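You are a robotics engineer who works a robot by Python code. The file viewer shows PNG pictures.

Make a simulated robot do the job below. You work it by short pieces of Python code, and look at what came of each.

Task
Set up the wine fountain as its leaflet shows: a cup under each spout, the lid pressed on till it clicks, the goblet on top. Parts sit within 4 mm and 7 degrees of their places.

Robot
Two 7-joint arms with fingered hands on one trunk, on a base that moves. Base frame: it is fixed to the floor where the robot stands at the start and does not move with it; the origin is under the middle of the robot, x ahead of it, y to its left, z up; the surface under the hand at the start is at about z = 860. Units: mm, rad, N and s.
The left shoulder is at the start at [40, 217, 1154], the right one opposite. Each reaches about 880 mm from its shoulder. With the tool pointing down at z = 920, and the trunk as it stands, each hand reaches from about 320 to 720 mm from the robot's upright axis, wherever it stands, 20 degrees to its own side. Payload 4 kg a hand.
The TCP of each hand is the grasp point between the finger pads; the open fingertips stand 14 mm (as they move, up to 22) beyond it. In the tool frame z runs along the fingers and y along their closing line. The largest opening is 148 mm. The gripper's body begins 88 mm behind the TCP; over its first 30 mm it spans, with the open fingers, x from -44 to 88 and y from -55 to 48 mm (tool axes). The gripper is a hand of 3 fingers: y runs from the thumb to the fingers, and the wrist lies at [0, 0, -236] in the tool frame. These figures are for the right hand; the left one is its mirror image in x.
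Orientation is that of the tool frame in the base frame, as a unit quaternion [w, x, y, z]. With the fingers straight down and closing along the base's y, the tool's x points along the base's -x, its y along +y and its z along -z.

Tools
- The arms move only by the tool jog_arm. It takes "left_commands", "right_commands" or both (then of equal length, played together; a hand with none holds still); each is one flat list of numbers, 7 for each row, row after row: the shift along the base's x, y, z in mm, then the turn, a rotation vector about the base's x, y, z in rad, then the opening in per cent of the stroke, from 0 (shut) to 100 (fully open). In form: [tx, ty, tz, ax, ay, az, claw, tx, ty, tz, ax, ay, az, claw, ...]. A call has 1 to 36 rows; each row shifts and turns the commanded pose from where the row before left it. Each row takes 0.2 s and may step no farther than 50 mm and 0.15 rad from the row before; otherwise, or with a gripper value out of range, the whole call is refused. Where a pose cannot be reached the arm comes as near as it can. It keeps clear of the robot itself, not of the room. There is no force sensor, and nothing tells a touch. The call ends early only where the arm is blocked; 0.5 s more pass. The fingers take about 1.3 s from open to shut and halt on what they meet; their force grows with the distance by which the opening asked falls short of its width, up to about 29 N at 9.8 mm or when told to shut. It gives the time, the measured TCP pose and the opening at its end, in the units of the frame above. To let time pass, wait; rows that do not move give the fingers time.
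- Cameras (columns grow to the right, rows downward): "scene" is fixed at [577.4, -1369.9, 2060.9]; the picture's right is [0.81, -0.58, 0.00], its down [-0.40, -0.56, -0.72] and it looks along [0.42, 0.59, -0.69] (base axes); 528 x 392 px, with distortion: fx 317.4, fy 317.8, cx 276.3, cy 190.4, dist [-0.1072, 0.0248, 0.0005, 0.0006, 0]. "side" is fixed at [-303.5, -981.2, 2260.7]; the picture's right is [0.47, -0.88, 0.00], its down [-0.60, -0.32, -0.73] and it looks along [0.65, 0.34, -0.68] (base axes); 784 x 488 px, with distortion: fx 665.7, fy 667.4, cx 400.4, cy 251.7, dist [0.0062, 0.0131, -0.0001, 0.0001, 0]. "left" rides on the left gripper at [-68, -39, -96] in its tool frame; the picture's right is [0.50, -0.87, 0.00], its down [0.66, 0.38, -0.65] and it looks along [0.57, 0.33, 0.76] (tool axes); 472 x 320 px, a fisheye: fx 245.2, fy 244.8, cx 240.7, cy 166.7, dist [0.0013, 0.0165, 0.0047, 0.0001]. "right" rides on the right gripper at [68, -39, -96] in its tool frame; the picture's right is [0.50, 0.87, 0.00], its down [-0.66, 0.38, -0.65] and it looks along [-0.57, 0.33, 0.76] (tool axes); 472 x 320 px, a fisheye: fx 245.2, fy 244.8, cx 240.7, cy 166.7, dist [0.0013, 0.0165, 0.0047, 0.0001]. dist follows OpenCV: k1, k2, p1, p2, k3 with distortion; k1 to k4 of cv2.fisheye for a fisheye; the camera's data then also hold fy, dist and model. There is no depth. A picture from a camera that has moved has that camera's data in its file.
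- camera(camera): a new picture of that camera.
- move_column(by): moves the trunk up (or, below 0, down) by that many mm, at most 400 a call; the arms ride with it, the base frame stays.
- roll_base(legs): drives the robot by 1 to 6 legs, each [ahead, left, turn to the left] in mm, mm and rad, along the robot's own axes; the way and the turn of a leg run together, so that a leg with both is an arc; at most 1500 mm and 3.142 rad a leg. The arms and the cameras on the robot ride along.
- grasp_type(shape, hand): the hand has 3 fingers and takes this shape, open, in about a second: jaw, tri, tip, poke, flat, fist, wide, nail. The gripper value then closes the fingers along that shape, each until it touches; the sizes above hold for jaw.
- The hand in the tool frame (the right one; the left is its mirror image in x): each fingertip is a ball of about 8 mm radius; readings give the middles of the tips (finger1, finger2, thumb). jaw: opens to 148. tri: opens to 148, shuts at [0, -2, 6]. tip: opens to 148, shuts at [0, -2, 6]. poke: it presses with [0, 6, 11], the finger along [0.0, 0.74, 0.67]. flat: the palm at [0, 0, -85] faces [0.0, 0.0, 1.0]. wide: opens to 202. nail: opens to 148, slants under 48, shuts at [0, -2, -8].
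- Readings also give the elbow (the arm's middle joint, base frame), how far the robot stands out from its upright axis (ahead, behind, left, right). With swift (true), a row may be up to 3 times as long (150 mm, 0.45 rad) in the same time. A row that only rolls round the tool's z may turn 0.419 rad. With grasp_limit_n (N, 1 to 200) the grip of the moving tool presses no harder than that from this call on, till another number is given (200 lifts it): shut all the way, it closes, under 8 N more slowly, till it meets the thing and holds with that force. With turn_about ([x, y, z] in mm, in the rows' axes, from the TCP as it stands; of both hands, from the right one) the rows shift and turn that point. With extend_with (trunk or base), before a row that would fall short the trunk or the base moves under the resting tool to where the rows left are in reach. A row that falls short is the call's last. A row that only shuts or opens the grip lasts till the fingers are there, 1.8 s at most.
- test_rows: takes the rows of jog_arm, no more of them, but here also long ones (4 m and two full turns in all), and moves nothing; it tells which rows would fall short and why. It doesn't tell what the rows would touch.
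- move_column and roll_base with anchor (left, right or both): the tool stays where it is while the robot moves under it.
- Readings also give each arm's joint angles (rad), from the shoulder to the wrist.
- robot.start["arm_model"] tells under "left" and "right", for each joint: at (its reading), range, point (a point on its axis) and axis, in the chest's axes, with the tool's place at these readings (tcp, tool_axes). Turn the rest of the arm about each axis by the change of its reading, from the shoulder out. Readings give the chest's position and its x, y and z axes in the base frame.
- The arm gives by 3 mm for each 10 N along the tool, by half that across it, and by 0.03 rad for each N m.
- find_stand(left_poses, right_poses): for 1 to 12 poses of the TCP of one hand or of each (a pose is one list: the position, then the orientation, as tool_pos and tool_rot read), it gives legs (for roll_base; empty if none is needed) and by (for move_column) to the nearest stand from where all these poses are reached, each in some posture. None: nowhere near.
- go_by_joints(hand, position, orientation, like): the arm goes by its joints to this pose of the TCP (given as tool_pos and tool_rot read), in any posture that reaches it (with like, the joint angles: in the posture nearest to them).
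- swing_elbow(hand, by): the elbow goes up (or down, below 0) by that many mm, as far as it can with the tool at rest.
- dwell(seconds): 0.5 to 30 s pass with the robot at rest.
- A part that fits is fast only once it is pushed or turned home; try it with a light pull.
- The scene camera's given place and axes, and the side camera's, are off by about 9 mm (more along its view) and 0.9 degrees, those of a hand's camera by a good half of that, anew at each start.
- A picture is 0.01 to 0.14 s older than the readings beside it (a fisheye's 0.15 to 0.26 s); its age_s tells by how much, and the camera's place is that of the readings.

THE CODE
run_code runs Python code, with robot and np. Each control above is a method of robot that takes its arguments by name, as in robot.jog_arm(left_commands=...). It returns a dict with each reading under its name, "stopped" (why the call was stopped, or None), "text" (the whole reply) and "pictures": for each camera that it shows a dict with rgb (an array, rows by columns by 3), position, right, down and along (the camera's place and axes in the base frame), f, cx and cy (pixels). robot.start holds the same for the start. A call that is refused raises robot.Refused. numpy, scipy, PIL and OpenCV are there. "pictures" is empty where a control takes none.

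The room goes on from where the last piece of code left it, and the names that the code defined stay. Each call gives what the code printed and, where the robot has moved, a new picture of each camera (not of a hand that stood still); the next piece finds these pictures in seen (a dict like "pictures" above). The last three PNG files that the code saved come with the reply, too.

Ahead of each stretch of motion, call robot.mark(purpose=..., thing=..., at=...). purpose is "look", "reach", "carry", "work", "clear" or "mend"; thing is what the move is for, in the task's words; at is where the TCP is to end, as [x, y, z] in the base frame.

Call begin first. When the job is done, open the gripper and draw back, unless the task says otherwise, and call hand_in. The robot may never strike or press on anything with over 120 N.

Request:
begin()

```text
The code runs in /workdir/runs/start0.
clock: 0.0
left_tool_pos: [561.7, 128.3, 1104.2]
left_tool_rot: [-0.001, 0.0, 1.0, 0.0]
left_gripper_width: 148.2
left_shape: jaw
left_fingertips: [[-70.6, 41.1, 5.6], [70.6, 40.5, 6.7], [0.1, -81.8, 5.8]]
left_joint angles: [2.011, 0.374, -1.744, 1.265, -1.888, 2.08, -1.398]
left_elbow: [361.8, 319.2, 1295.5]
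right_tool_pos: [431.9, -244.4, 1130.3]
right_tool_rot: [0.0, 0.0, 1.0, 0.0]
right_gripper_width: 148.0
right_shape: jaw
right_fingertips: [[71.0, 41.2, 5.7], [-70.3, 41.1, 4.8], [0.0, -82.1, 6.6]]
right_joint angles: [2.03, 0.822, -1.499, 1.841, -2.046, 2.379, 1.768]
right_elbow: [283.5, -465.1, 1275.0]
trunk travel left (down, up): [-325.0, 181.0]
robot x, y, heading: [2.5, 2.5, -0.003]
stands out: [657.0, 276.0, 396.0, 533.0]
chest position: [5.6, 0.1, 1155.4]
chest axes: [[1.0, 0.0, -0.0047], [0.0, 1.0, 0.0007], [0.0047, -0.0007, 1.0]]
at 0 s; pictures: scene, right, left, side
```

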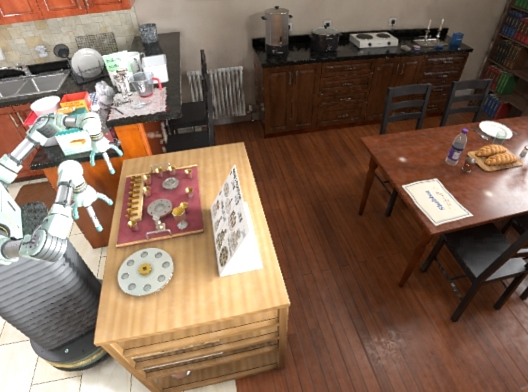

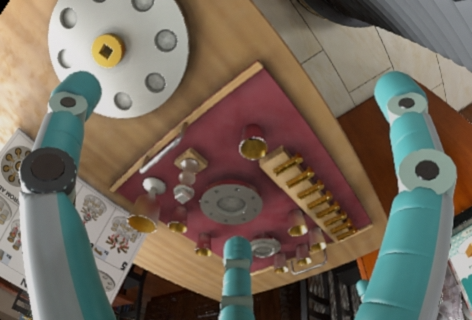

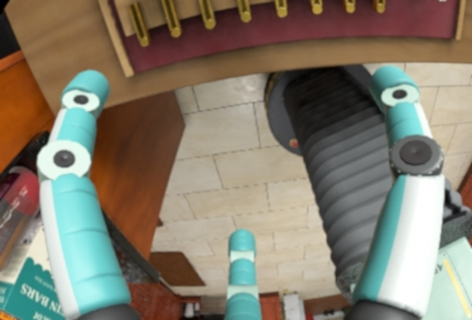

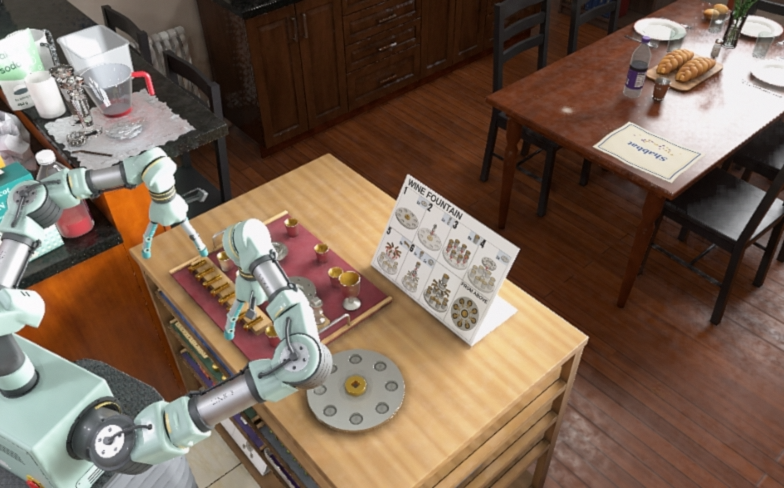

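```python
import numpy as np, cv2
from PIL import Image
print(robot.start.keys())
P=robot.start['pictures']
for k,v in P.items():
    print(k,{a:(b if a!='rgb' else b.shape) for a,b in v.items()})
def crop(p,x0,y0,x1,y1,s,name):
    im=p['rgb'] if isinstance(p,dict) else p
    c=im[y0:y1,x0:x1]
    c=cv2.resize(c,None,fx=s,fy=s,interpolation=cv2.INTER_CUBIC)
    Image.fromarray(c).save(name)
crop(P['side'],360,165,530,355,6,'a.png')
crop(P['side'],150,190,420,440,4,'b.png')
crop(P['scene'],100,150,280,310,6,'c.png')
print(robot.start['arm_model'])
```

```text
dict_keys(['stopped', 'text', 'clock', 'left_tool_pos', 'left_tool_rot', 'left_gripper_width', 'left_shape', 'left_fingertips', 'left_joint angles', 'left_elbow', 'right_tool_pos', 'right_tool_rot', 'right_gripper_width', 'right_shape', 'right_fingertips', 'right_joint angles', 'right_elbow', 'trunk travel left (down, up)', 'robot x, y, heading', 'stands out', 'chest position', 'chest axes', 'pictures', 'arm_model'])
scene {'position': array([  577.4, -1369.9,  2060.9]), 'right': array([ 0.813 , -0.5822,  0.    ]), 'down': array([-0.4025, -0.562 , -0.7226]), 'along': array([ 0.4207,  0.5875, -0.6913]), 'f': 317.4, 'cx': 276.3, 'cy': 190.4, 'fy': 317.8, 'dist': array([-0.1072,  0.0248,  0.0005,  0.0006,  0.    ]), 'model': 'radial', 'age_s': 0.114, 'rgb': (392, 528, 3)}
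right {'position': array([ 365. , -284.3, 1226.4]), 'right': array([-0.4999,  0.8661,  0.    ]), 'down': array([0.6551, 0.3781, 0.6542]), 'along': array([ 0.5666,  0.3271, -0.7563]), 'f': 245.2, 'cx': 240.7, 'cy': 166.7, 'fy': 244.8, 'dist': array([0.0013, 0.0165, 0.0047, 0.0001]), 'model': 'fisheye', 'age_s': 0.228, 'rgb': (320, 472, 3)}
left {'position': array([ 629.9,   89.3, 1200. ]), 'right': array([-4.990e-01, -8.665e-01, -5.000e-04]), 'down': array([-0.6543,  0.3764,  0.6559]), 'along': array([-0.5683,  0.3276, -0.7548]), 'f': 245.2, 'cx': 240.7, 'cy': 166.7, 'fy': 244.8, 'dist': array([0.0013, 0.0165, 0.0047, 0.0001]), 'model': 'fisheye', 'age_s': 0.261, 'rgb': (320, 472, 3)}
side {'position': array([-303.5, -981.2, 2260.7]), 'right': array([ 0.4664, -0.8846,  0.    ]), 'down': array([-0.5998, -0.3162, -0.735 ]), 'along': array([ 0.6502,  0.3428, -0.6781]), 'f': 665.7, 'cx': 400.4, 'cy': 251.7, 'fy': 667.4, 'dist': array([ 0.0062,  0.0131, -0.0001,  0.0001,  0.    ]), 'model': 'radial', 'age_s': 0.095, 'rgb': (488, 784, 3)}
{'left': {'at': [2.01097, 0.37402, -1.74306, 1.26467, -1.8881, 2.07991, -1.39749], 'range': [[-1.15192, 2.96706], [-0.40143, 2.56563], [-2.56563, 2.56563], [0.03491, 2.51327], [-2.86234, 2.86234], [-2.86234, 2.86234], [-3.00197, 3.00197]], 'point': [[34.6, 147.2, 0.9], [34.6, 217.4, 0.8], [126.6, 257.4, 44.7], [353.4, 323.3, 147.1], [430.2, 274.2, 169.4], [549.8, 129.8, 192.3], [550.3, 129.8, 137.3]], 'axis': [[0.0, -1.0, 0.0007], [-0.4304, 0.0007, 0.9026], [-0.8403, -0.3656, -0.4004], [0.3675, 0.1589, -0.9164], [-0.6334, 0.7643, -0.1215], [0.1442, 0.8535, 0.5007], [-0.0086, 0.0009, 1.0]], 'slides': [False, False, False, False, False, False, False], 'tcp': [551.9, 129.6, -43.4], 'tool_axes': [[-1.0, -0.0008, -0.0086], [-0.0008, 1.0, -0.0009],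 [0.0086, -0.0009, -1.0]]}, 'right': {'at': [2.03017, 0.82292, -1.49959, 1.84115, -2.04465, 2.37888, 1.76889], 'range': [[-1.15192, 2.96706], [-0.40143, 2.56563], [-2.56563, 2.56563], [0.03491, 2.51327], [-2.86234, 2.86234], [-2.86234, 2.86234], [-3.00197, 3.00197]], 'point': [[34.6, -145.6, 1.1], [34.6, -215.7, 1.1], [101.2, -296.0, 34.6], [275.4, -463.0, 124.3], [336.8, -403.2, 162.5], [419.4, -242.7, 218.1], [419.9, -242.8, 163.1]], 'axis': [[0.0, -1.0, 0.0007], [0.4477, -0.0006, -0.8942], [0.6082, -0.7329, 0.305], [-0.4931, -0.0477, 0.8686], [0.4371, 0.8497, 0.2948], [-0.1661, 0.8484, -0.5026], [0.0088, -0.0011, -1.0]], 'slides': [False, False, False, False, False, False, False], 'tcp': [421.5, -243.0, -17.5], 'tool_axes': [[-1.0, -0.0001, -0.0088], [-0.0001, 1.0, -0.0011], [0.0088, -0.0011, -1.0]]}}
at 0 s; pictures: a.png, b.png, c.png
```

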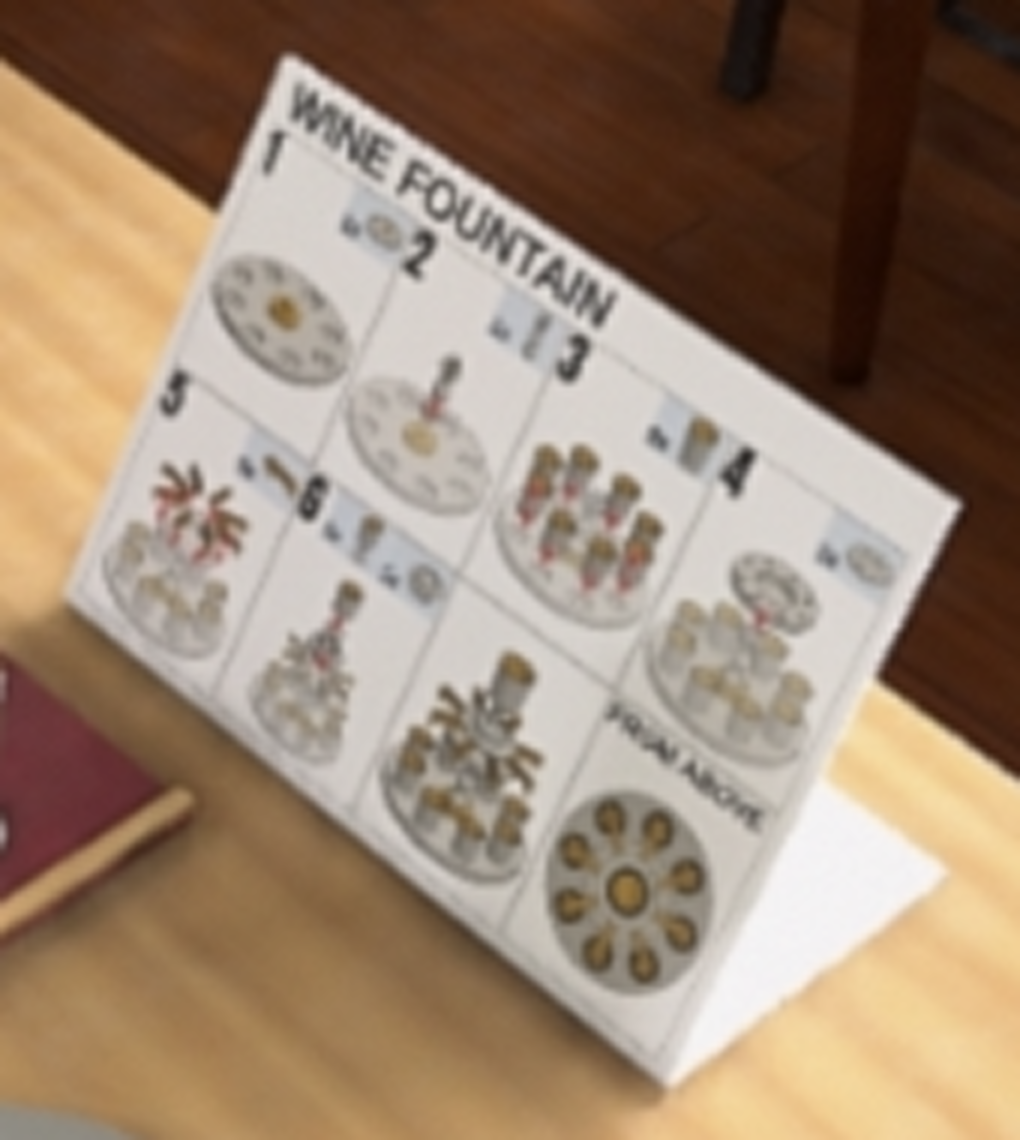

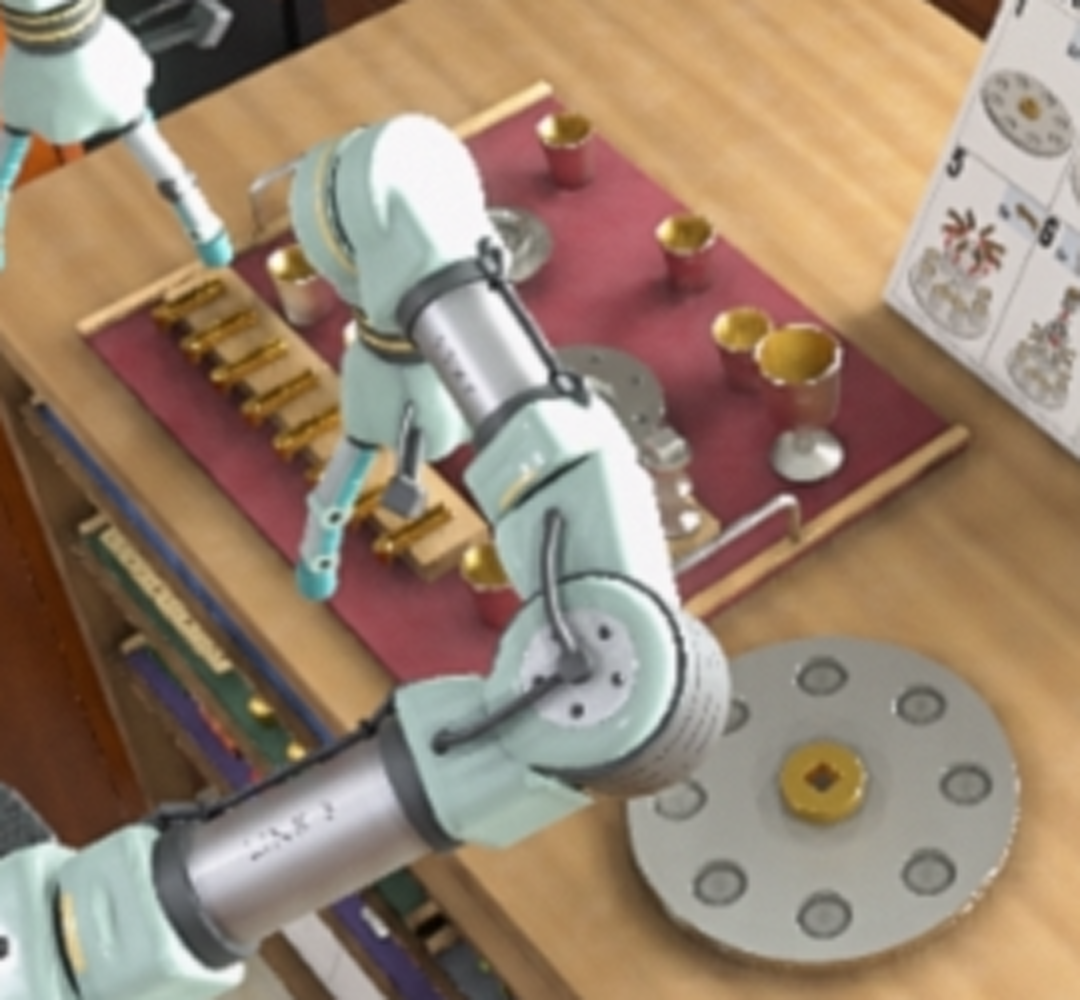

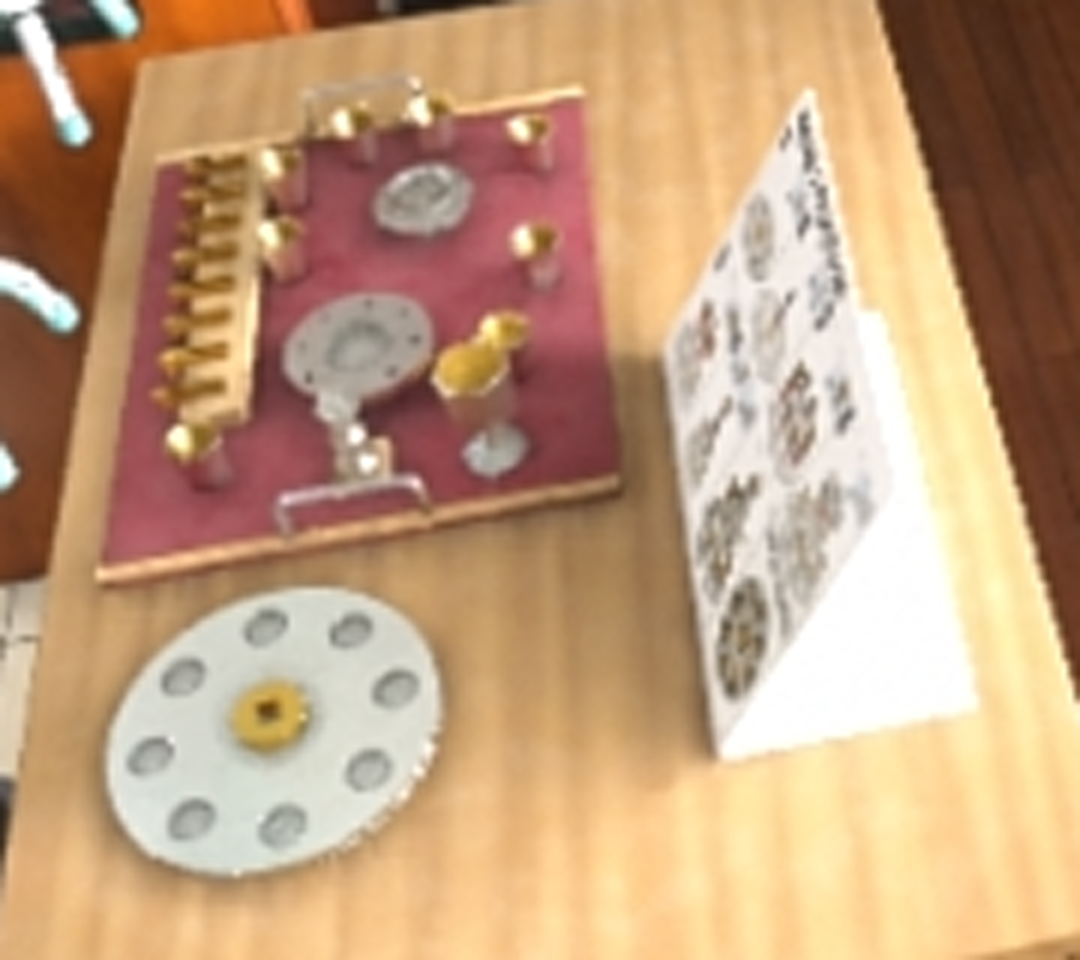

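```python
crop(P['right'],100,100,380,300,4,'a.png')
crop(P['right'],30,0,210,130,6,'b.png')
crop(P['left'],90,0,460,100,3,'c.png')
def ray(p,u,v):
    K=np.array([[p['f'],0,p['cx']],[0,p['fy'],p['cy']],[0,0,1.]])
    pt=np.array([[[u,v]]],float)
    if p['model']=='fisheye':
        x,y=(u-p['cx'])/p['f'],(v-p['cy'])/p['fy']
        td=np.hypot(x,y); k=p['dist']; t=td
        for i in range(20):
            f=t*(1+k[0]*t**2+k[1]*t**4+k[2]*t**6+k[3]*t**8)-td
            df=1+3*k[0]*t**2+5*k[1]*t**4+7*k[2]*t**6+9*k[3]*t**8
            t-=f/df
        s=np.sin(t)/max(td,1e-9)
        d=np.array([x*s,y*s,np.cos(t)])
    else:
        q=cv2.undistortPointsIter(pt,K,np.array(p['dist']),None,None,(3,50,1e-9))[0,0]
        d=np.array([q[0],q[1],1.])
    w=d[0]*p['right']+d[1]*p['down']+d[2]*p['along']
    return w/np.linalg.norm(w)
def hit(p,u,v,z):
    d=ray(p,u,v); o=p['position']
    return o+d*(z-o[2])/d[2]
def proj(p,X):
    X=np.atleast_2d(np.array(X,float))-p['position']
    c=np.stack([X@p['right'],X@p['down'],X@p['along']],1)
    k=p['dist']
    if p['model']=='fisheye':
        r=np.hypot(c[:,0],c[:,1]); t=np.arctan2(r,c[:,2])
        td=t*(1+k[0]*t**2+k[1]*t**4+k[2]*t**6+k[3]*t**8)
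        x=c[:,0]/np.maximum(r,1e-9)*td; y=c[:,1]/np.maximum(r,1e-9)*td
    else:
        a=c[:,0]/c[:,2]; b=c[:,1]/c[:,2]; r2=a*a+b*b
        g=1+k[0]*r2+k[1]*r2**2+k[4]*r2**3
        x=a*g+2*k[2]*a*b+k[3]*(r2+2*a*a); y=b*g+k[2]*(r2+2*b*b)+2*k[3]*a*b
    return np.stack([p['f']*x+p['cx'],p['fy']*y+p['cy']],1)
def tri(obs):
    A=np.zeros((3,3));b=np.zeros(3)
    for p,u,v in obs:
        d=ray(p,u,v);M=np.eye(3)-np.outer(d,d);A+=M;b+=M@p['position']
    X=np.linalg.solve(A,b)
    return X,[np.round(proj(p,X)[0]-[u,v],1) for p,u,v in obs]
print(tri([(P['side'],150+822/4,190+777/4),(P['scene'],100+268/6,150+709/6),(P['right'],106,50)]))
print(tri([(P['side'],150+822/4,190+777/4),(P['scene'],100+268/6,150+709/6)]))
```

```text
(array([ 533.51624822, -422.41729554,  877.21641362]), [array([3.6, 2.3]), array([-2.2,  0. ]), array([2., 6.])])
(array([ 543.26855323, -407.54285866,  858.21584494]), [array([0.8, 1.7]), array([ 0. , -1.1])])
at 0 s; pictures: a.png, b.png, c.png
```

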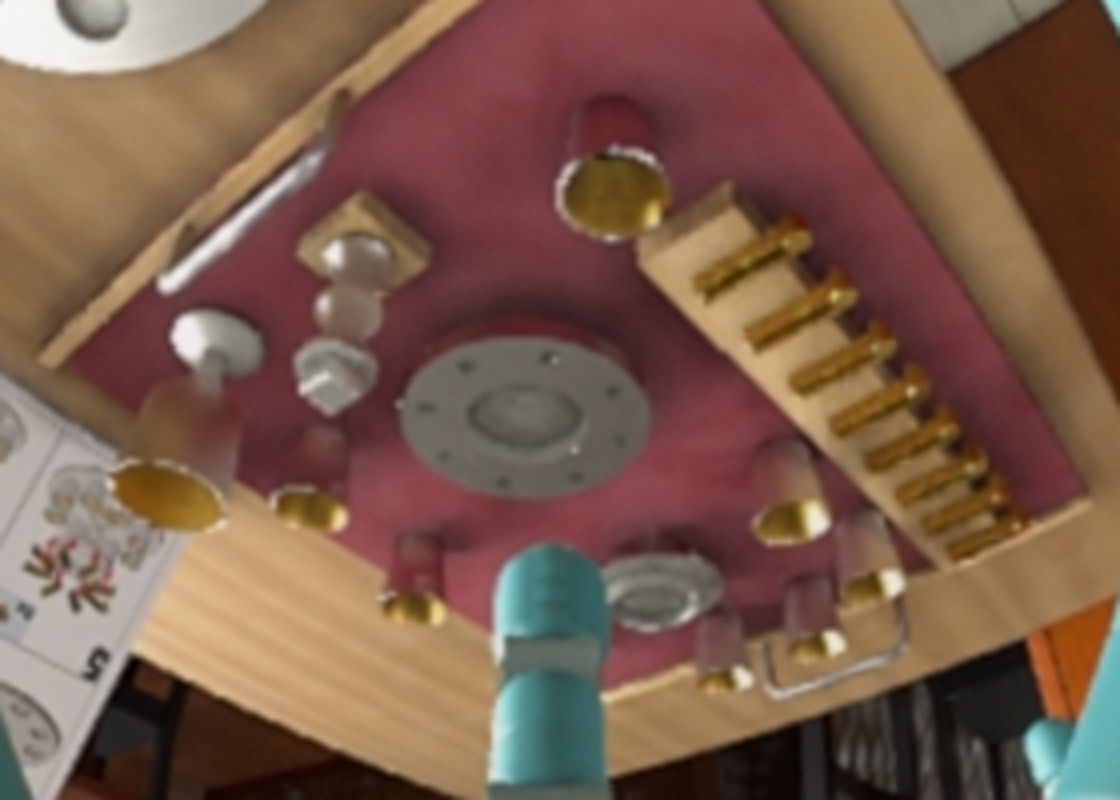

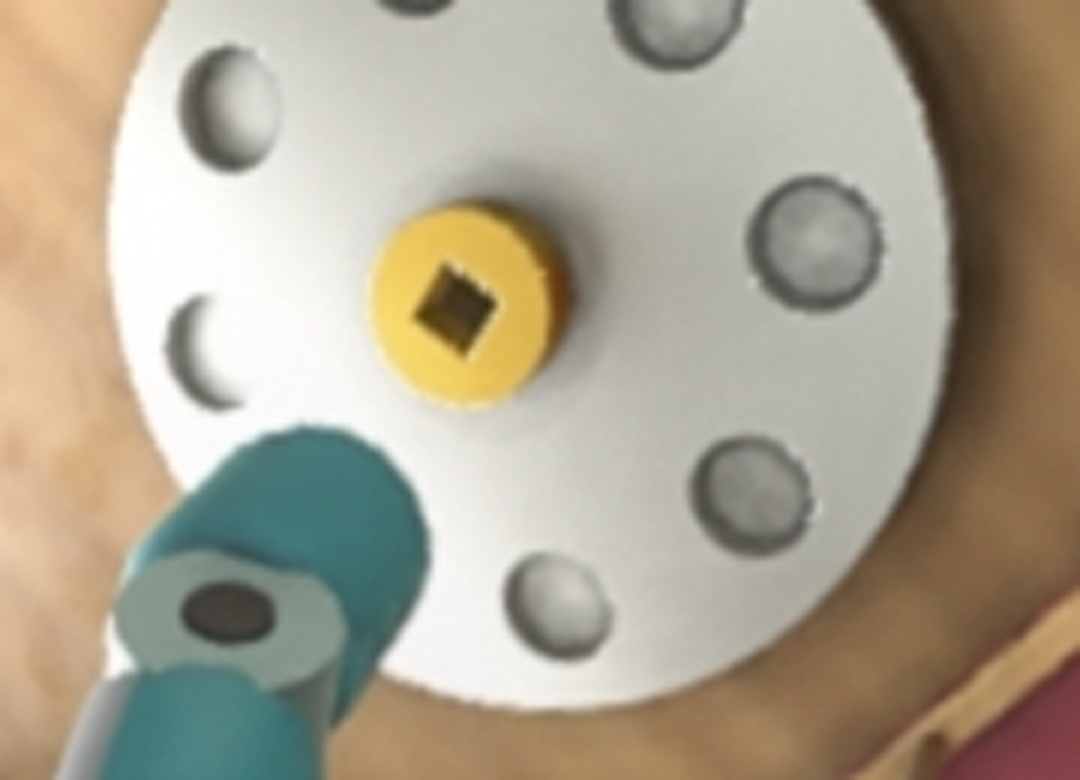

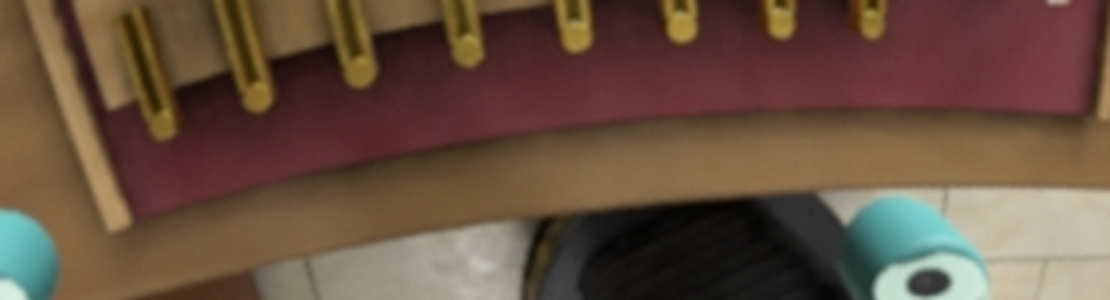

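```python
from scipy.spatial.transform import Rotation as Rot
from scipy.optimize import least_squares
np.set_printoptions(precision=2,suppress=True,linewidth=160)
def uv(x0,y0,s): return lambda X,Y:(x0+(X+.5)/s-.5,y0+(Y+.5)/s-.5)
def q2R(q): return Rot.from_quat([q[1],q[2],q[3],q[0]]).as_matrix()
def R2q(R):
    q=Rot.from_matrix(R).as_quat(); return [q[3],q[0],q[1],q[2]]
def corr(p,c):
    # c: 3 shift (camera axes), 3 rotvec (camera axes)
    R=np.stack([p['right'],p['down'],p['along']],1)
    U,_,Vt=np.linalg.svd(R);R=U@Vt
    q=dict(p); q['position']=p['position']+R@c[:3]
    R2=R@Rot.from_rotvec(c[3:6]).as_matrix()
    q['right'],q['down'],q['along']=R2[:,0],R2[:,1],R2[:,2]
    return q
S=uv(150,190,4);C=uv(100,150,6);Rr=uv(100,100,4);Rb=uv(30,0,6)
crop(P['side'],120,130,280,360,5,'a.png')
crop(P['scene'],50,100,150,250,7,'b.png')
crop(P['right'],0,0,472,320,2.5,'c.png')
obs={
'hub':{'side':S(822,777),'scene':C(268,709),'right':Rb(457,309)},
'c1':{'side':S(487,563),'scene':C(193,439),'right':Rr(613,195)},
'c2':{'side':S(742,329),'scene':C(504,329),'right':Rr(309,508)},
'c3':{'side':S(685,234),'scene':C(535,240),'right':Rr(413,607)},
'c4':{'side':S(565,128),'scene':C(529,129)},
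'c5':{'scene':C(429,107),'right':Rr(723,680)},
'c6':{'scene':C(351,121),'right':Rr(816,647)},
'c7':{'side':S(291,263),'scene':C(281,162),'right':Rr(870,586)},
'c8':{'scene':C(281,234),'right':Rr(791,521)},
'gob':{'side':S(798,353),'scene':C(471,366),'right':Rr(168,494)},
'dish':{'scene':C(358,345),'right':Rr(525,415)},
'lid':{'scene':C(423,197),'right':Rr(657,595)},
'col':{'side':S(660,440),'scene':C(336,400),'right':Rr(331,390)},
't1':{'side':S(548,88),'scene':C(581,92)},
't2':{'side':S(965,432),'scene':C(618,484),'right':Rr(45,358)},
't3':{'side':S(82,328),'scene':C(158,163),'right':Rr(1088,500)},
}
sr=[(821,677),(920,706),(965,786),(928,873),(824,915),(720,884),(680,799)]
for k,o in obs.items():
    X,e=tri([(P[c],*o[c]) for c in o]); print(k,X,e)
print('side rec');[print(hit(P['side'],*S(*a),875)) for a in sr]
cr=[(265,626),(351,630),(395,688),(368,770),(282,825),(191,820),(149,756),(183,676)]
print('scene rec');[print(hit(P['scene'],*C(*a),875)) for a in cr]
rr=[(231,108),(217,352),(558,606),(752,495),(816,243),(677,5)]
print('right rec');[print(hit(P['right'],*Rb(*a),875)) for a in rr]
```

```text
hub [ 533.25 -421.45  879.63] [array([3.5, 2. ]), array([-2.1, -0. ]), array([2.1, 5.5])]
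c1 [ 576.73 -131.53  880.74] [array([2.8, 2.1]), array([-0.3, -0.7]), array([2.8, 1.5])]
c2 [ 839.6  -176.68  898.51] [array([4.1, 0.8]), array([-1. , -1.6]), array([ 2.4, -1.6])]
c3 [909.87 -81.82 896.49] [array([3.9, 0.4]), array([-1.1, -2.2]), array([ 1.4, -3.1])]
c4 [982.65  93.24 868.  ] [array([0.9, 2.9]), array([-0. , -1.6])]
c5 [902.95 156.33 896.05] [array([-1. , -2.1]), array([-2.6, -3.4])]
c6 [831.68 187.01 893.79] [array([-1.2, -2.2]), array([-3.1, -3.8])]
c7 [756.23 181.97 882.38] [array([ 2. , -0.5]), array([-1.1, -2.2]), array([-1. , -4.4])]
c8 [723.43  76.67 882.83] [array([-0.7, -1.9]), array([-2.4, -3.7])]
gob [ 786.85 -259.76  957.49] [array([4.4, 1.3]), array([-1.2, -1.5]), array([ 2.9, -0.9])]
dish [733.79 -98.07 868.98] [array([-0. , -0.7]), array([-0.6, -1.5])]
lid [856.38  67.22 867.16] [array([-0.7, -2.1]), array([-2.3, -3.7])]
col [ 686.95 -210.37  938.88] [array([4.6, 1.5]), array([-0.9, -1.9]), array([ 3.5, -1.7])]
t1 [1068.95  177.94  816.14] [array([0.7, 2.4]), array([ 0. , -1.3])]
t2 [ 853.3  -354.37  859.51] [array([4.3, 2.1]), array([-1.2, -1.8]), array([ 2.2, -0.1])]
t3 [654.38 319.24 837.1 ] [array([-0.2, -0. ]), array([-1.8, -2.2]), array([-4.4, -3.4])]
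side rec
[ 605.09 -367.61  875.  ]
[ 614.72 -436.29  875.  ]
[ 573.34 -491.77  875.  ]
[ 506.26 -502.3   875.  ]
[ 450.97 -461.16  875.  ]
[ 440.24 -393.9   875.  ]
[ 481.37 -338.35  875.  ]
scene rec
[ 564.29 -350.08  875.  ]
[ 618.27 -391.59  875.  ]
[ 626.62 -459.82  875.  ]
[ 583.99 -513.94  875.  ]
[ 516.54 -521.11  875.  ]
[ 463.29 -480.6   875.  ]
[ 453.86 -412.03  875.  ]
[ 496.71 -358.42  875.  ]
right rec
[ 498.81 -511.45  875.  ]
[ 567.35 -500.51  875.  ]
[ 600.15 -376.82  875.  ]
[ 544.   -334.99  875.  ]
[ 474.5  -344.92  875.  ]
[ 433.96 -400.19  875.  ]
at 0 s; pictures: a.png, b.png, c.png
```

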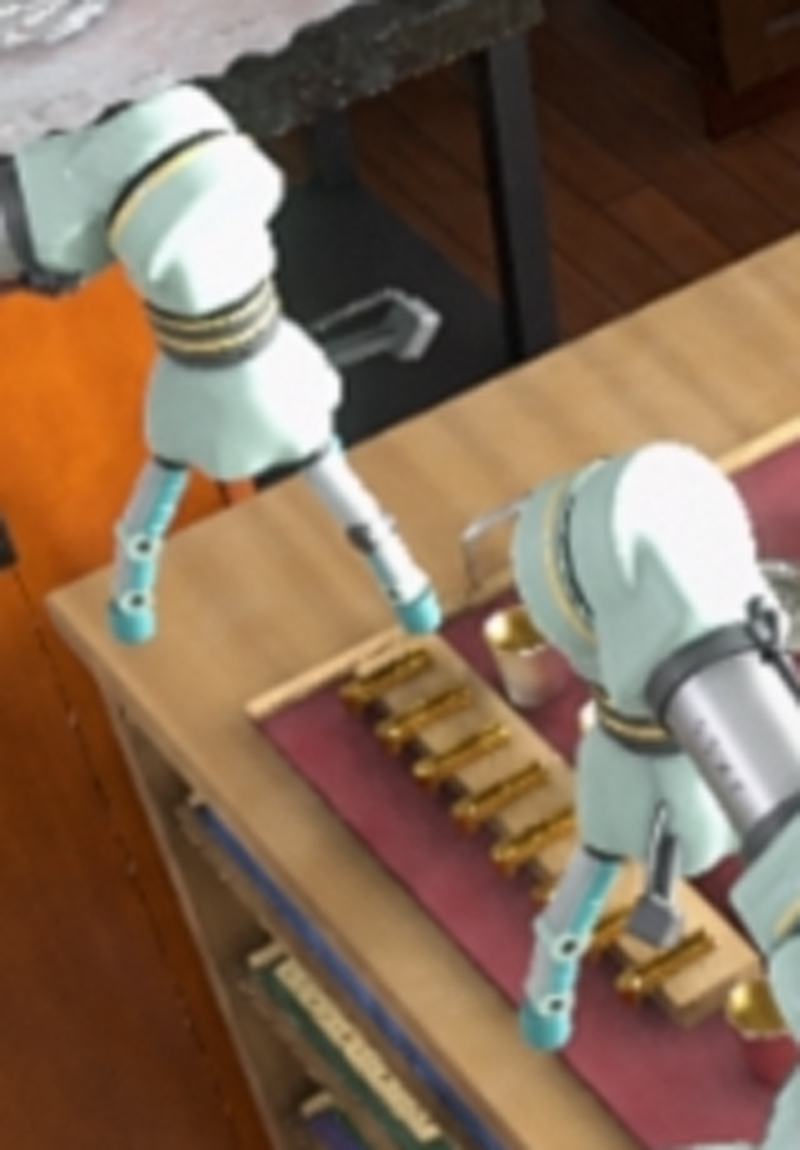

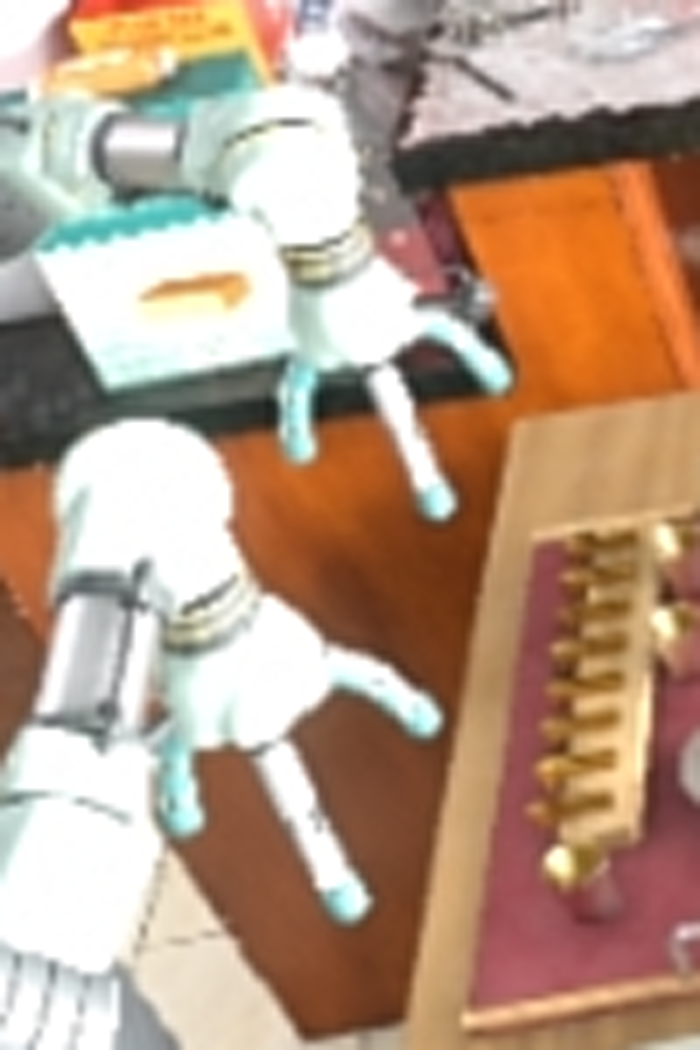

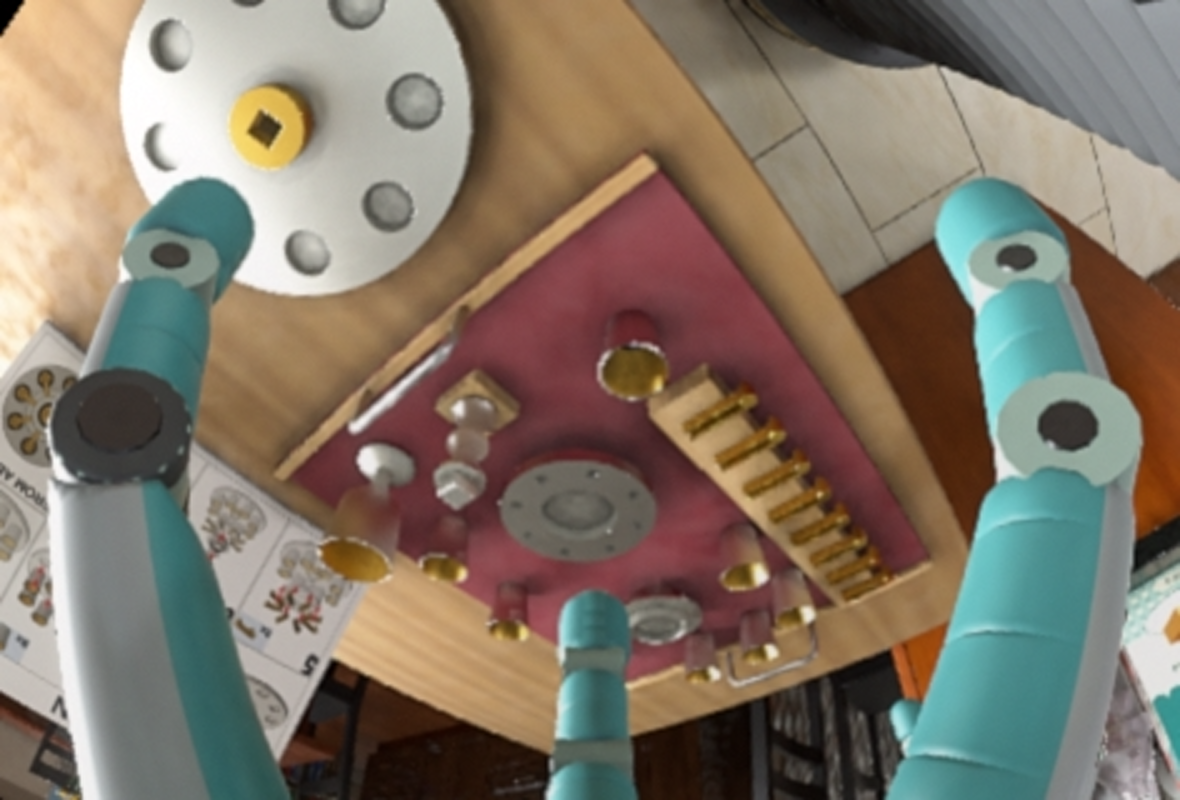

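```python
st=robot.start
def tips(r,h):
    R=q2R(r[h+'_tool_rot']);return np.array(r[h+'_tool_pos'])+np.array(r[h+'_fingertips'])@R.T
A=uv(120,130,5);B=uv(50,100,7)
for h in ['left','right']:
    T=tips(st,h);print(h,T); print((proj(P['side'],T)-[120,130]+.5)*5,(proj(P['scene'],T)-[50,100]+.5)*7)
    print(proj(P[h],T)*2.5)
def sheet(items,name,cols=4):
    ims=[]
    for p,u,v,r,s in items:
        im=p['rgb'];M=np.array([[1/s,0,u-r+.5/s],[0,1/s,v-r+.5/s]])
        n=int(2*r*s)
        c=cv2.warpAffine(im,M,(n,n),flags=cv2.INTER_CUBIC|cv2.WARP_INVERSE_MAP)
        cv2.drawMarker(c,(n//2,n//2),(0,255,0),cv2.MARKER_CROSS,12,1)
        ims.append(c)
    while len(ims)%cols: ims.append(ims[0]*0)
    Image.fromarray(np.vstack([np.hstack(ims[i:i+cols]) for i in range(0,len(ims),cols)])).save(name)
sheet([(P['side'],329,154,12,10),(P['side'],588,338,12,10),(P['side'],130,250,12,10),(P['scene'],244,143,12,10),(P['scene'],290,303,12,10),(P['scene'],123,161,12,10),(P['scene'],94,343,12,10),(P['right'],258,62,12,10)],'a.png')
crop(P['left'],0,0,472,320,2.5,'c.png')
```

```text
left [[ 632.29  169.4  1098.46]
 [ 491.09  168.8  1097.64]
 [ 561.59   46.5  1098.4 ]]
[[323.26 478.84]
 [136.62 639.7 ]
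 [415.67 631.46]] [[436.63 377.09]
 [244.8  450.23]
 [380.45 500.73]]
[[239.61 221.93]
 [603.16 591.93]
 [966.73 222.07]]
right [[ 360.9 -203.2 1124.6]
 [ 502.2 -203.3 1125.5]
 [ 431.9 -326.5 1123.7]]
[[ 546.86 1043.97]
 [ 738.03  835.9 ]
 [ 870.97 1035.88]] [[129.2  821.36]
 [364.77 720.31]
 [294.92 903.26]]
[[971.52 219.53]
 [606.92 596.2 ]
 [243.27 215.72]]
at 0 s; pictures: a.png, c.png
```

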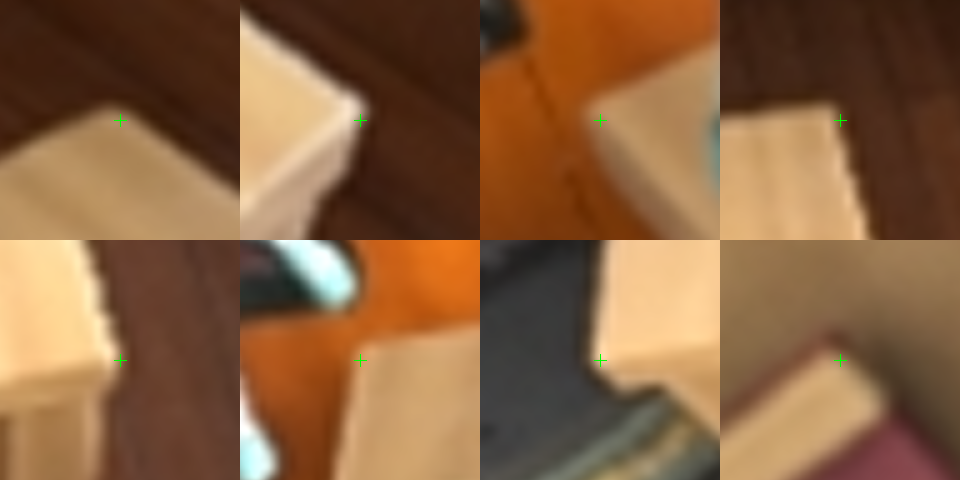

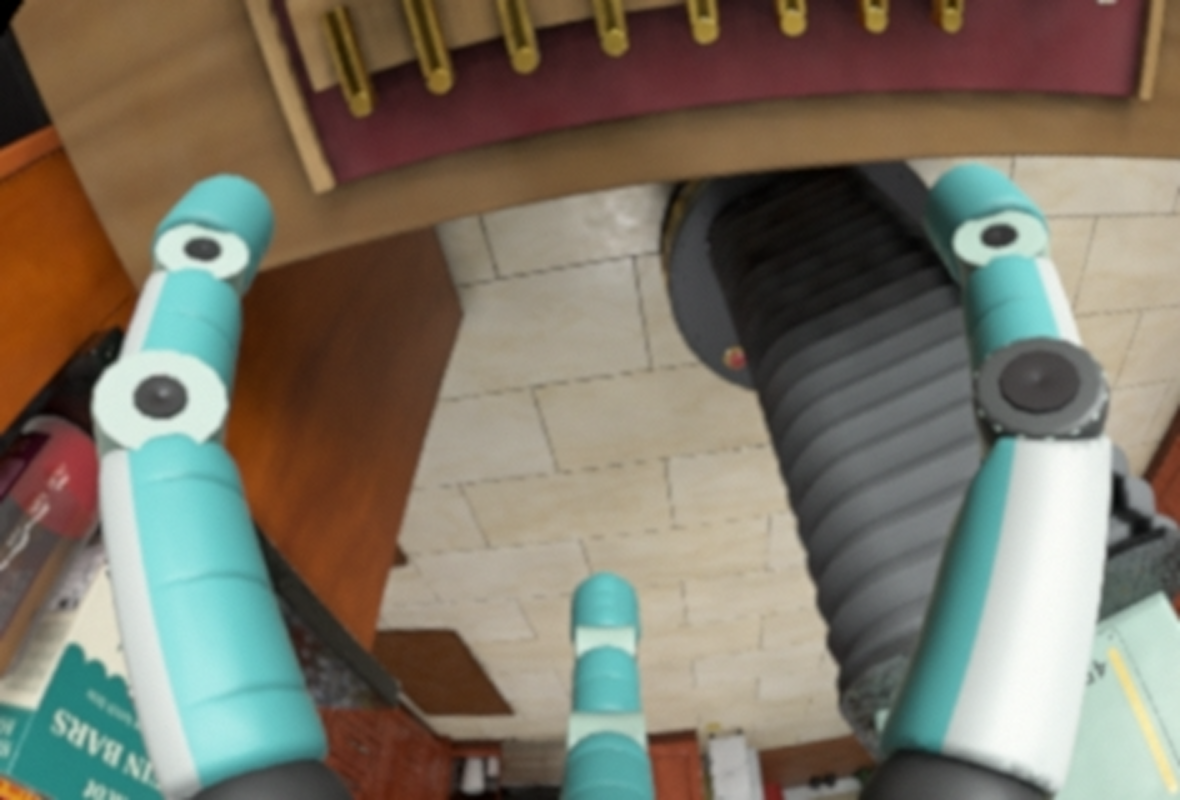

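```python
L25=uv(0,0,2.5)
obs['t4']={'scene':C(98,576),'right':L25(645,156),'left':L25(1146,97)}
obs['t3']['left']=L25(324,189)
obs['T1']={'side':(328.5,152.3),'scene':(243.3,141.2)}
obs['T2']={'side':(588.5,336.5),'scene':(289.7,303.3)}
obs['T3']={'side':(128.3,248.5),'scene':(123,159.3)}
obs['T4']={'scene':(93.5,343.2)}
# recesses ordered
names=['r0','r1','r2','r3','r4','r5','r6','r7']
sidx={'r1':0,'r2':1,'r3':2,'r4':3,'r5':4,'r6':5,'r7':6}
cidx={'r0':0,'r1':1,'r2':2,'r3':3,'r4':4,'r5':5,'r6':6,'r7':7}
ridx={'r4':0,'r3':1,'r1':2,'r0':3,'r7':4,'r6':5}
for n in names:
    o={}
    if n in sidx:o['side']=S(*sr[sidx[n]])
    o['scene']=C(*cr[cidx[n]])
    if n in ridx:o['right']=Rb(*rr[ridx[n]])
    obs[n]=o
TL,TR=tips(st,'left'),tips(st,'right')
known=[('scene',TL[0],B(495,376)),('scene',TL[1],B(299,447)),('scene',TL[2],B(436,502)),('scene',TR[0],B(181,818)),('scene',TR[1],B(423,718)),('scene',TR[2],B(347,903)),
('side',TL[1],A(131,622)),('side',TL[2],A(419,613)),('side',TR[0],A(546,1028))]
keys=list(obs);cams=['side','scene','right','left']
x0=np.concatenate([np.zeros(24)]+[ (tri([(P[c],*obs[k][c]) for c in obs[k]])[0] if len(obs[k])>1 else hit(P['scene'],*obs[k]['scene'],860)) for k in keys])
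def res(x):
    r=[];PP={c:corr(P[c],x[6*i:6*i+6]) for i,c in enumerate(cams)}
    for i,c in enumerate(cams):
        s=1 if i<2 else .55
        r+=list(x[6*i:6*i+3]/(6*s))+list(x[6*i+3:6*i+6]/(0.01*s))
    X={k:x[24+3*i:27+3*i] for i,k in enumerate(keys)}
    for k in keys:
        for c in obs[k]: r+=list((proj(PP[c],X[k])[0]-obs[k][c])/(0.6 if k not in('col','lid','dish','t3','t2') else 1.5))
    for c,Xk,u in known: r+=list((proj(PP[c],Xk)[0]-u)/0.7)
    for g in [['c%d'%i for i in range(1,9)],names,['t1','t2','t3','t4'],['T1','T2','T3','T4']]:
        z=np.array([X[k][2] for k in g]); r+=list((z-z.mean())/0.5)
    r.append((X['T1'][2]-860)/4)
    return np.array(r)
s=least_squares(res,x0,x_scale=np.concatenate([np.tile([1,1,1,.002,.002,.002],4),np.ones(len(x0)-24)]))
print(s.cost,len(s.fun)); CC={c:s.x[6*i:6*i+6] for i,c in enumerate(cams)}
for c in cams: print(c,CC[c][:3],CC[c][3:]*57.3)
M0={k:s.x[24+3*i:27+3*i] for i,k in enumerate(keys)}
for k in keys: print(k,M0[k])
PC={c:corr(P[c],CC[c]) for c in cams}
```

```text
20.513264085532377 213
side [-0.53  1.05  0.97] [-0.3   0.04  0.18]
scene [-3.95 -2.88 -0.47] [ 0.34 -1.05 -0.83]
right [ 2.93 -1.6   3.38] [ 0.47  0.15 -0.32]
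left [ 2.13  1.1  -0.16] [-0.02 -0.02  0.42]
hub [ 518.02 -419.75  889.52]
c1 [ 547.2  -152.29  917.01]
c2 [ 809.02 -183.54  917.  ]
c3 [875.32 -92.37 917.  ]
c4 [933.05  54.5  917.04]
c5 [863.75 141.2  917.03]
c6 [793.95 167.88 917.05]
c7 [716.1  145.72 917.  ]
c8 [684.42  50.04 916.97]
gob [ 761.56 -261.77  970.48]
dish [ 699.72 -108.6   895.51]
lid [817.68  53.05 892.73]
col [ 659.23 -217.73  960.96]
t1 [1011.24  131.31  871.75]
t2 [ 830.45 -352.36  871.74]
t3 [618.48 280.77 871.77]
t4 [ 439.03 -209.94  871.69]
T1 [1375.06  199.81  860.45]
T2 [ 961.27 -890.55  860.45]
T3 [647.54 472.27 860.46]
T4 [ 238.38 -618.33  860.45]
r0 [ 539.57 -332.23  874.46]
r1 [ 595.07 -373.2   874.47]
r2 [ 604.5  -441.57  874.44]
r3 [ 563.74 -496.42  874.42]
r4 [ 496.23 -507.35  874.55]
r5 [ 441.43 -465.85  874.46]
r6 [ 431.18 -397.93  874.43]
r7 [ 471.35 -342.79  874.43]
at 0 s; pictures: none, as the robot has not moved
```

```python
Rd=np.diag([-1.,1,-1])
def Rz(a): return Rot.from_euler('z',a,degrees=True).as_matrix()
def Rdown(a): return Rz(a)@Rd
def pose(p,a): return list(map(float,p))+list(map(float,R2q(Rdown(a))))
ps=[pose([*M0[k][:2],905],0) for k in ['c4','c5','c6','c1','c3','r3','r4','r2']]+[pose([518,-420,1120],0),pose([762,-262,960],0)]
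r=robot.find_stand(right_poses=ps); print(r['text'])
AM=st['arm_model']
def fk(h,q,full=False):
    m=AM[h];R=np.eye(3);t=np.zeros(3);pts=[]
    for i in range(7):
        a=np.array(m['axis'][i]);a/=np.linalg.norm(a);p=np.array(m['point'][i])
        pts.append(R@p+t)
        Ri=Rot.from_rotvec(a*(q[i]-m['at'][i])).as_matrix()
        t=t+R@(p-Ri@p);R=R@Ri
    T=R@np.array(m['tcp'])+t;Rt=R@np.array(m['tool_axes']).T
    return (T,Rt,np.array(pts)) if full else (T,Rt)
def ik(h,p,R,q0,stand,w=0.02):
    x,y,th,z=stand;Rb_=Rz(th)
    pc=Rb_.T@(np.array(p)-[x,y,z])-[5.6,0,0];Rc=Rb_.T@R
    rg=np.array(AM[h]['range']);lo,hi=rg[:,0]+.05,rg[:,1]-.05
    q0=np.clip(q0,lo+1e-3,hi-1e-3)
    def f(q):
        T,Rt=fk(h,q)
        return np.concatenate([(T-pc),200*Rot.from_matrix(Rt@Rc.T).as_rotvec(),w*50*(q-q0)])
    s=least_squares(f,q0,bounds=(lo,hi),max_nfev=60)
    return s.x,np.linalg.norm(s.fun[:6])
print(fk('right',AM['right']['at'],True))
for h in ['left','right']:
  Pn=np.array(AM[h]['point']); print(np.linalg.norm(Pn[3]-Pn[1]),np.linalg.norm(Pn[5]-Pn[3]))
# counter on the left
for u in [(225,127),(222,140),(10,285),(95,245)]:
    print(u,hit(PC['side'],*u,900))
for u in [(181,116),(31,168),(108,152),(108,125)]:
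    print(u,hit(PC['scene'],*u,900))
```

```text
legs: [[150.0, 75.0, 0.0], [0.0, 0.0, 1.047]]
by: 100.0
(array([ 421.5, -243. ,  -17.5]), array([[-1.  , -0.  ,  0.01],
       [-0.  ,  1.  , -0.  ],
       [-0.01, -0.  , -1.  ]]), array([[  34.6, -145.6,    1.1],
       [  34.6, -215.7,    1.1],
       [ 101.2, -296. ,   34.6],
       [ 275.4, -463. ,  124.3],
       [ 336.8, -403.2,  162.5],
       [ 419.4, -242.7,  218.1],
       [ 419.9, -242.8,  163.1]]))
366.40406657131956 279.3890656414456
366.4971623355357 279.4038832944167
(225, 127) [1287.99  597.61  900.  ]
(222, 140) [1213.8   552.27  900.  ]
(10, 285) [352.09 616.17 900.  ]
(95, 245) [585.68 531.24 900.  ]
(181, 116) [1137.55  692.05  900.  ]
(31, 168) [123.65 680.85 900.  ]
(108, 152) [582.25 551.9  900.  ]
(108, 125) [655.29 896.34 900.  ]
at 0 s; pictures: scene, side
```

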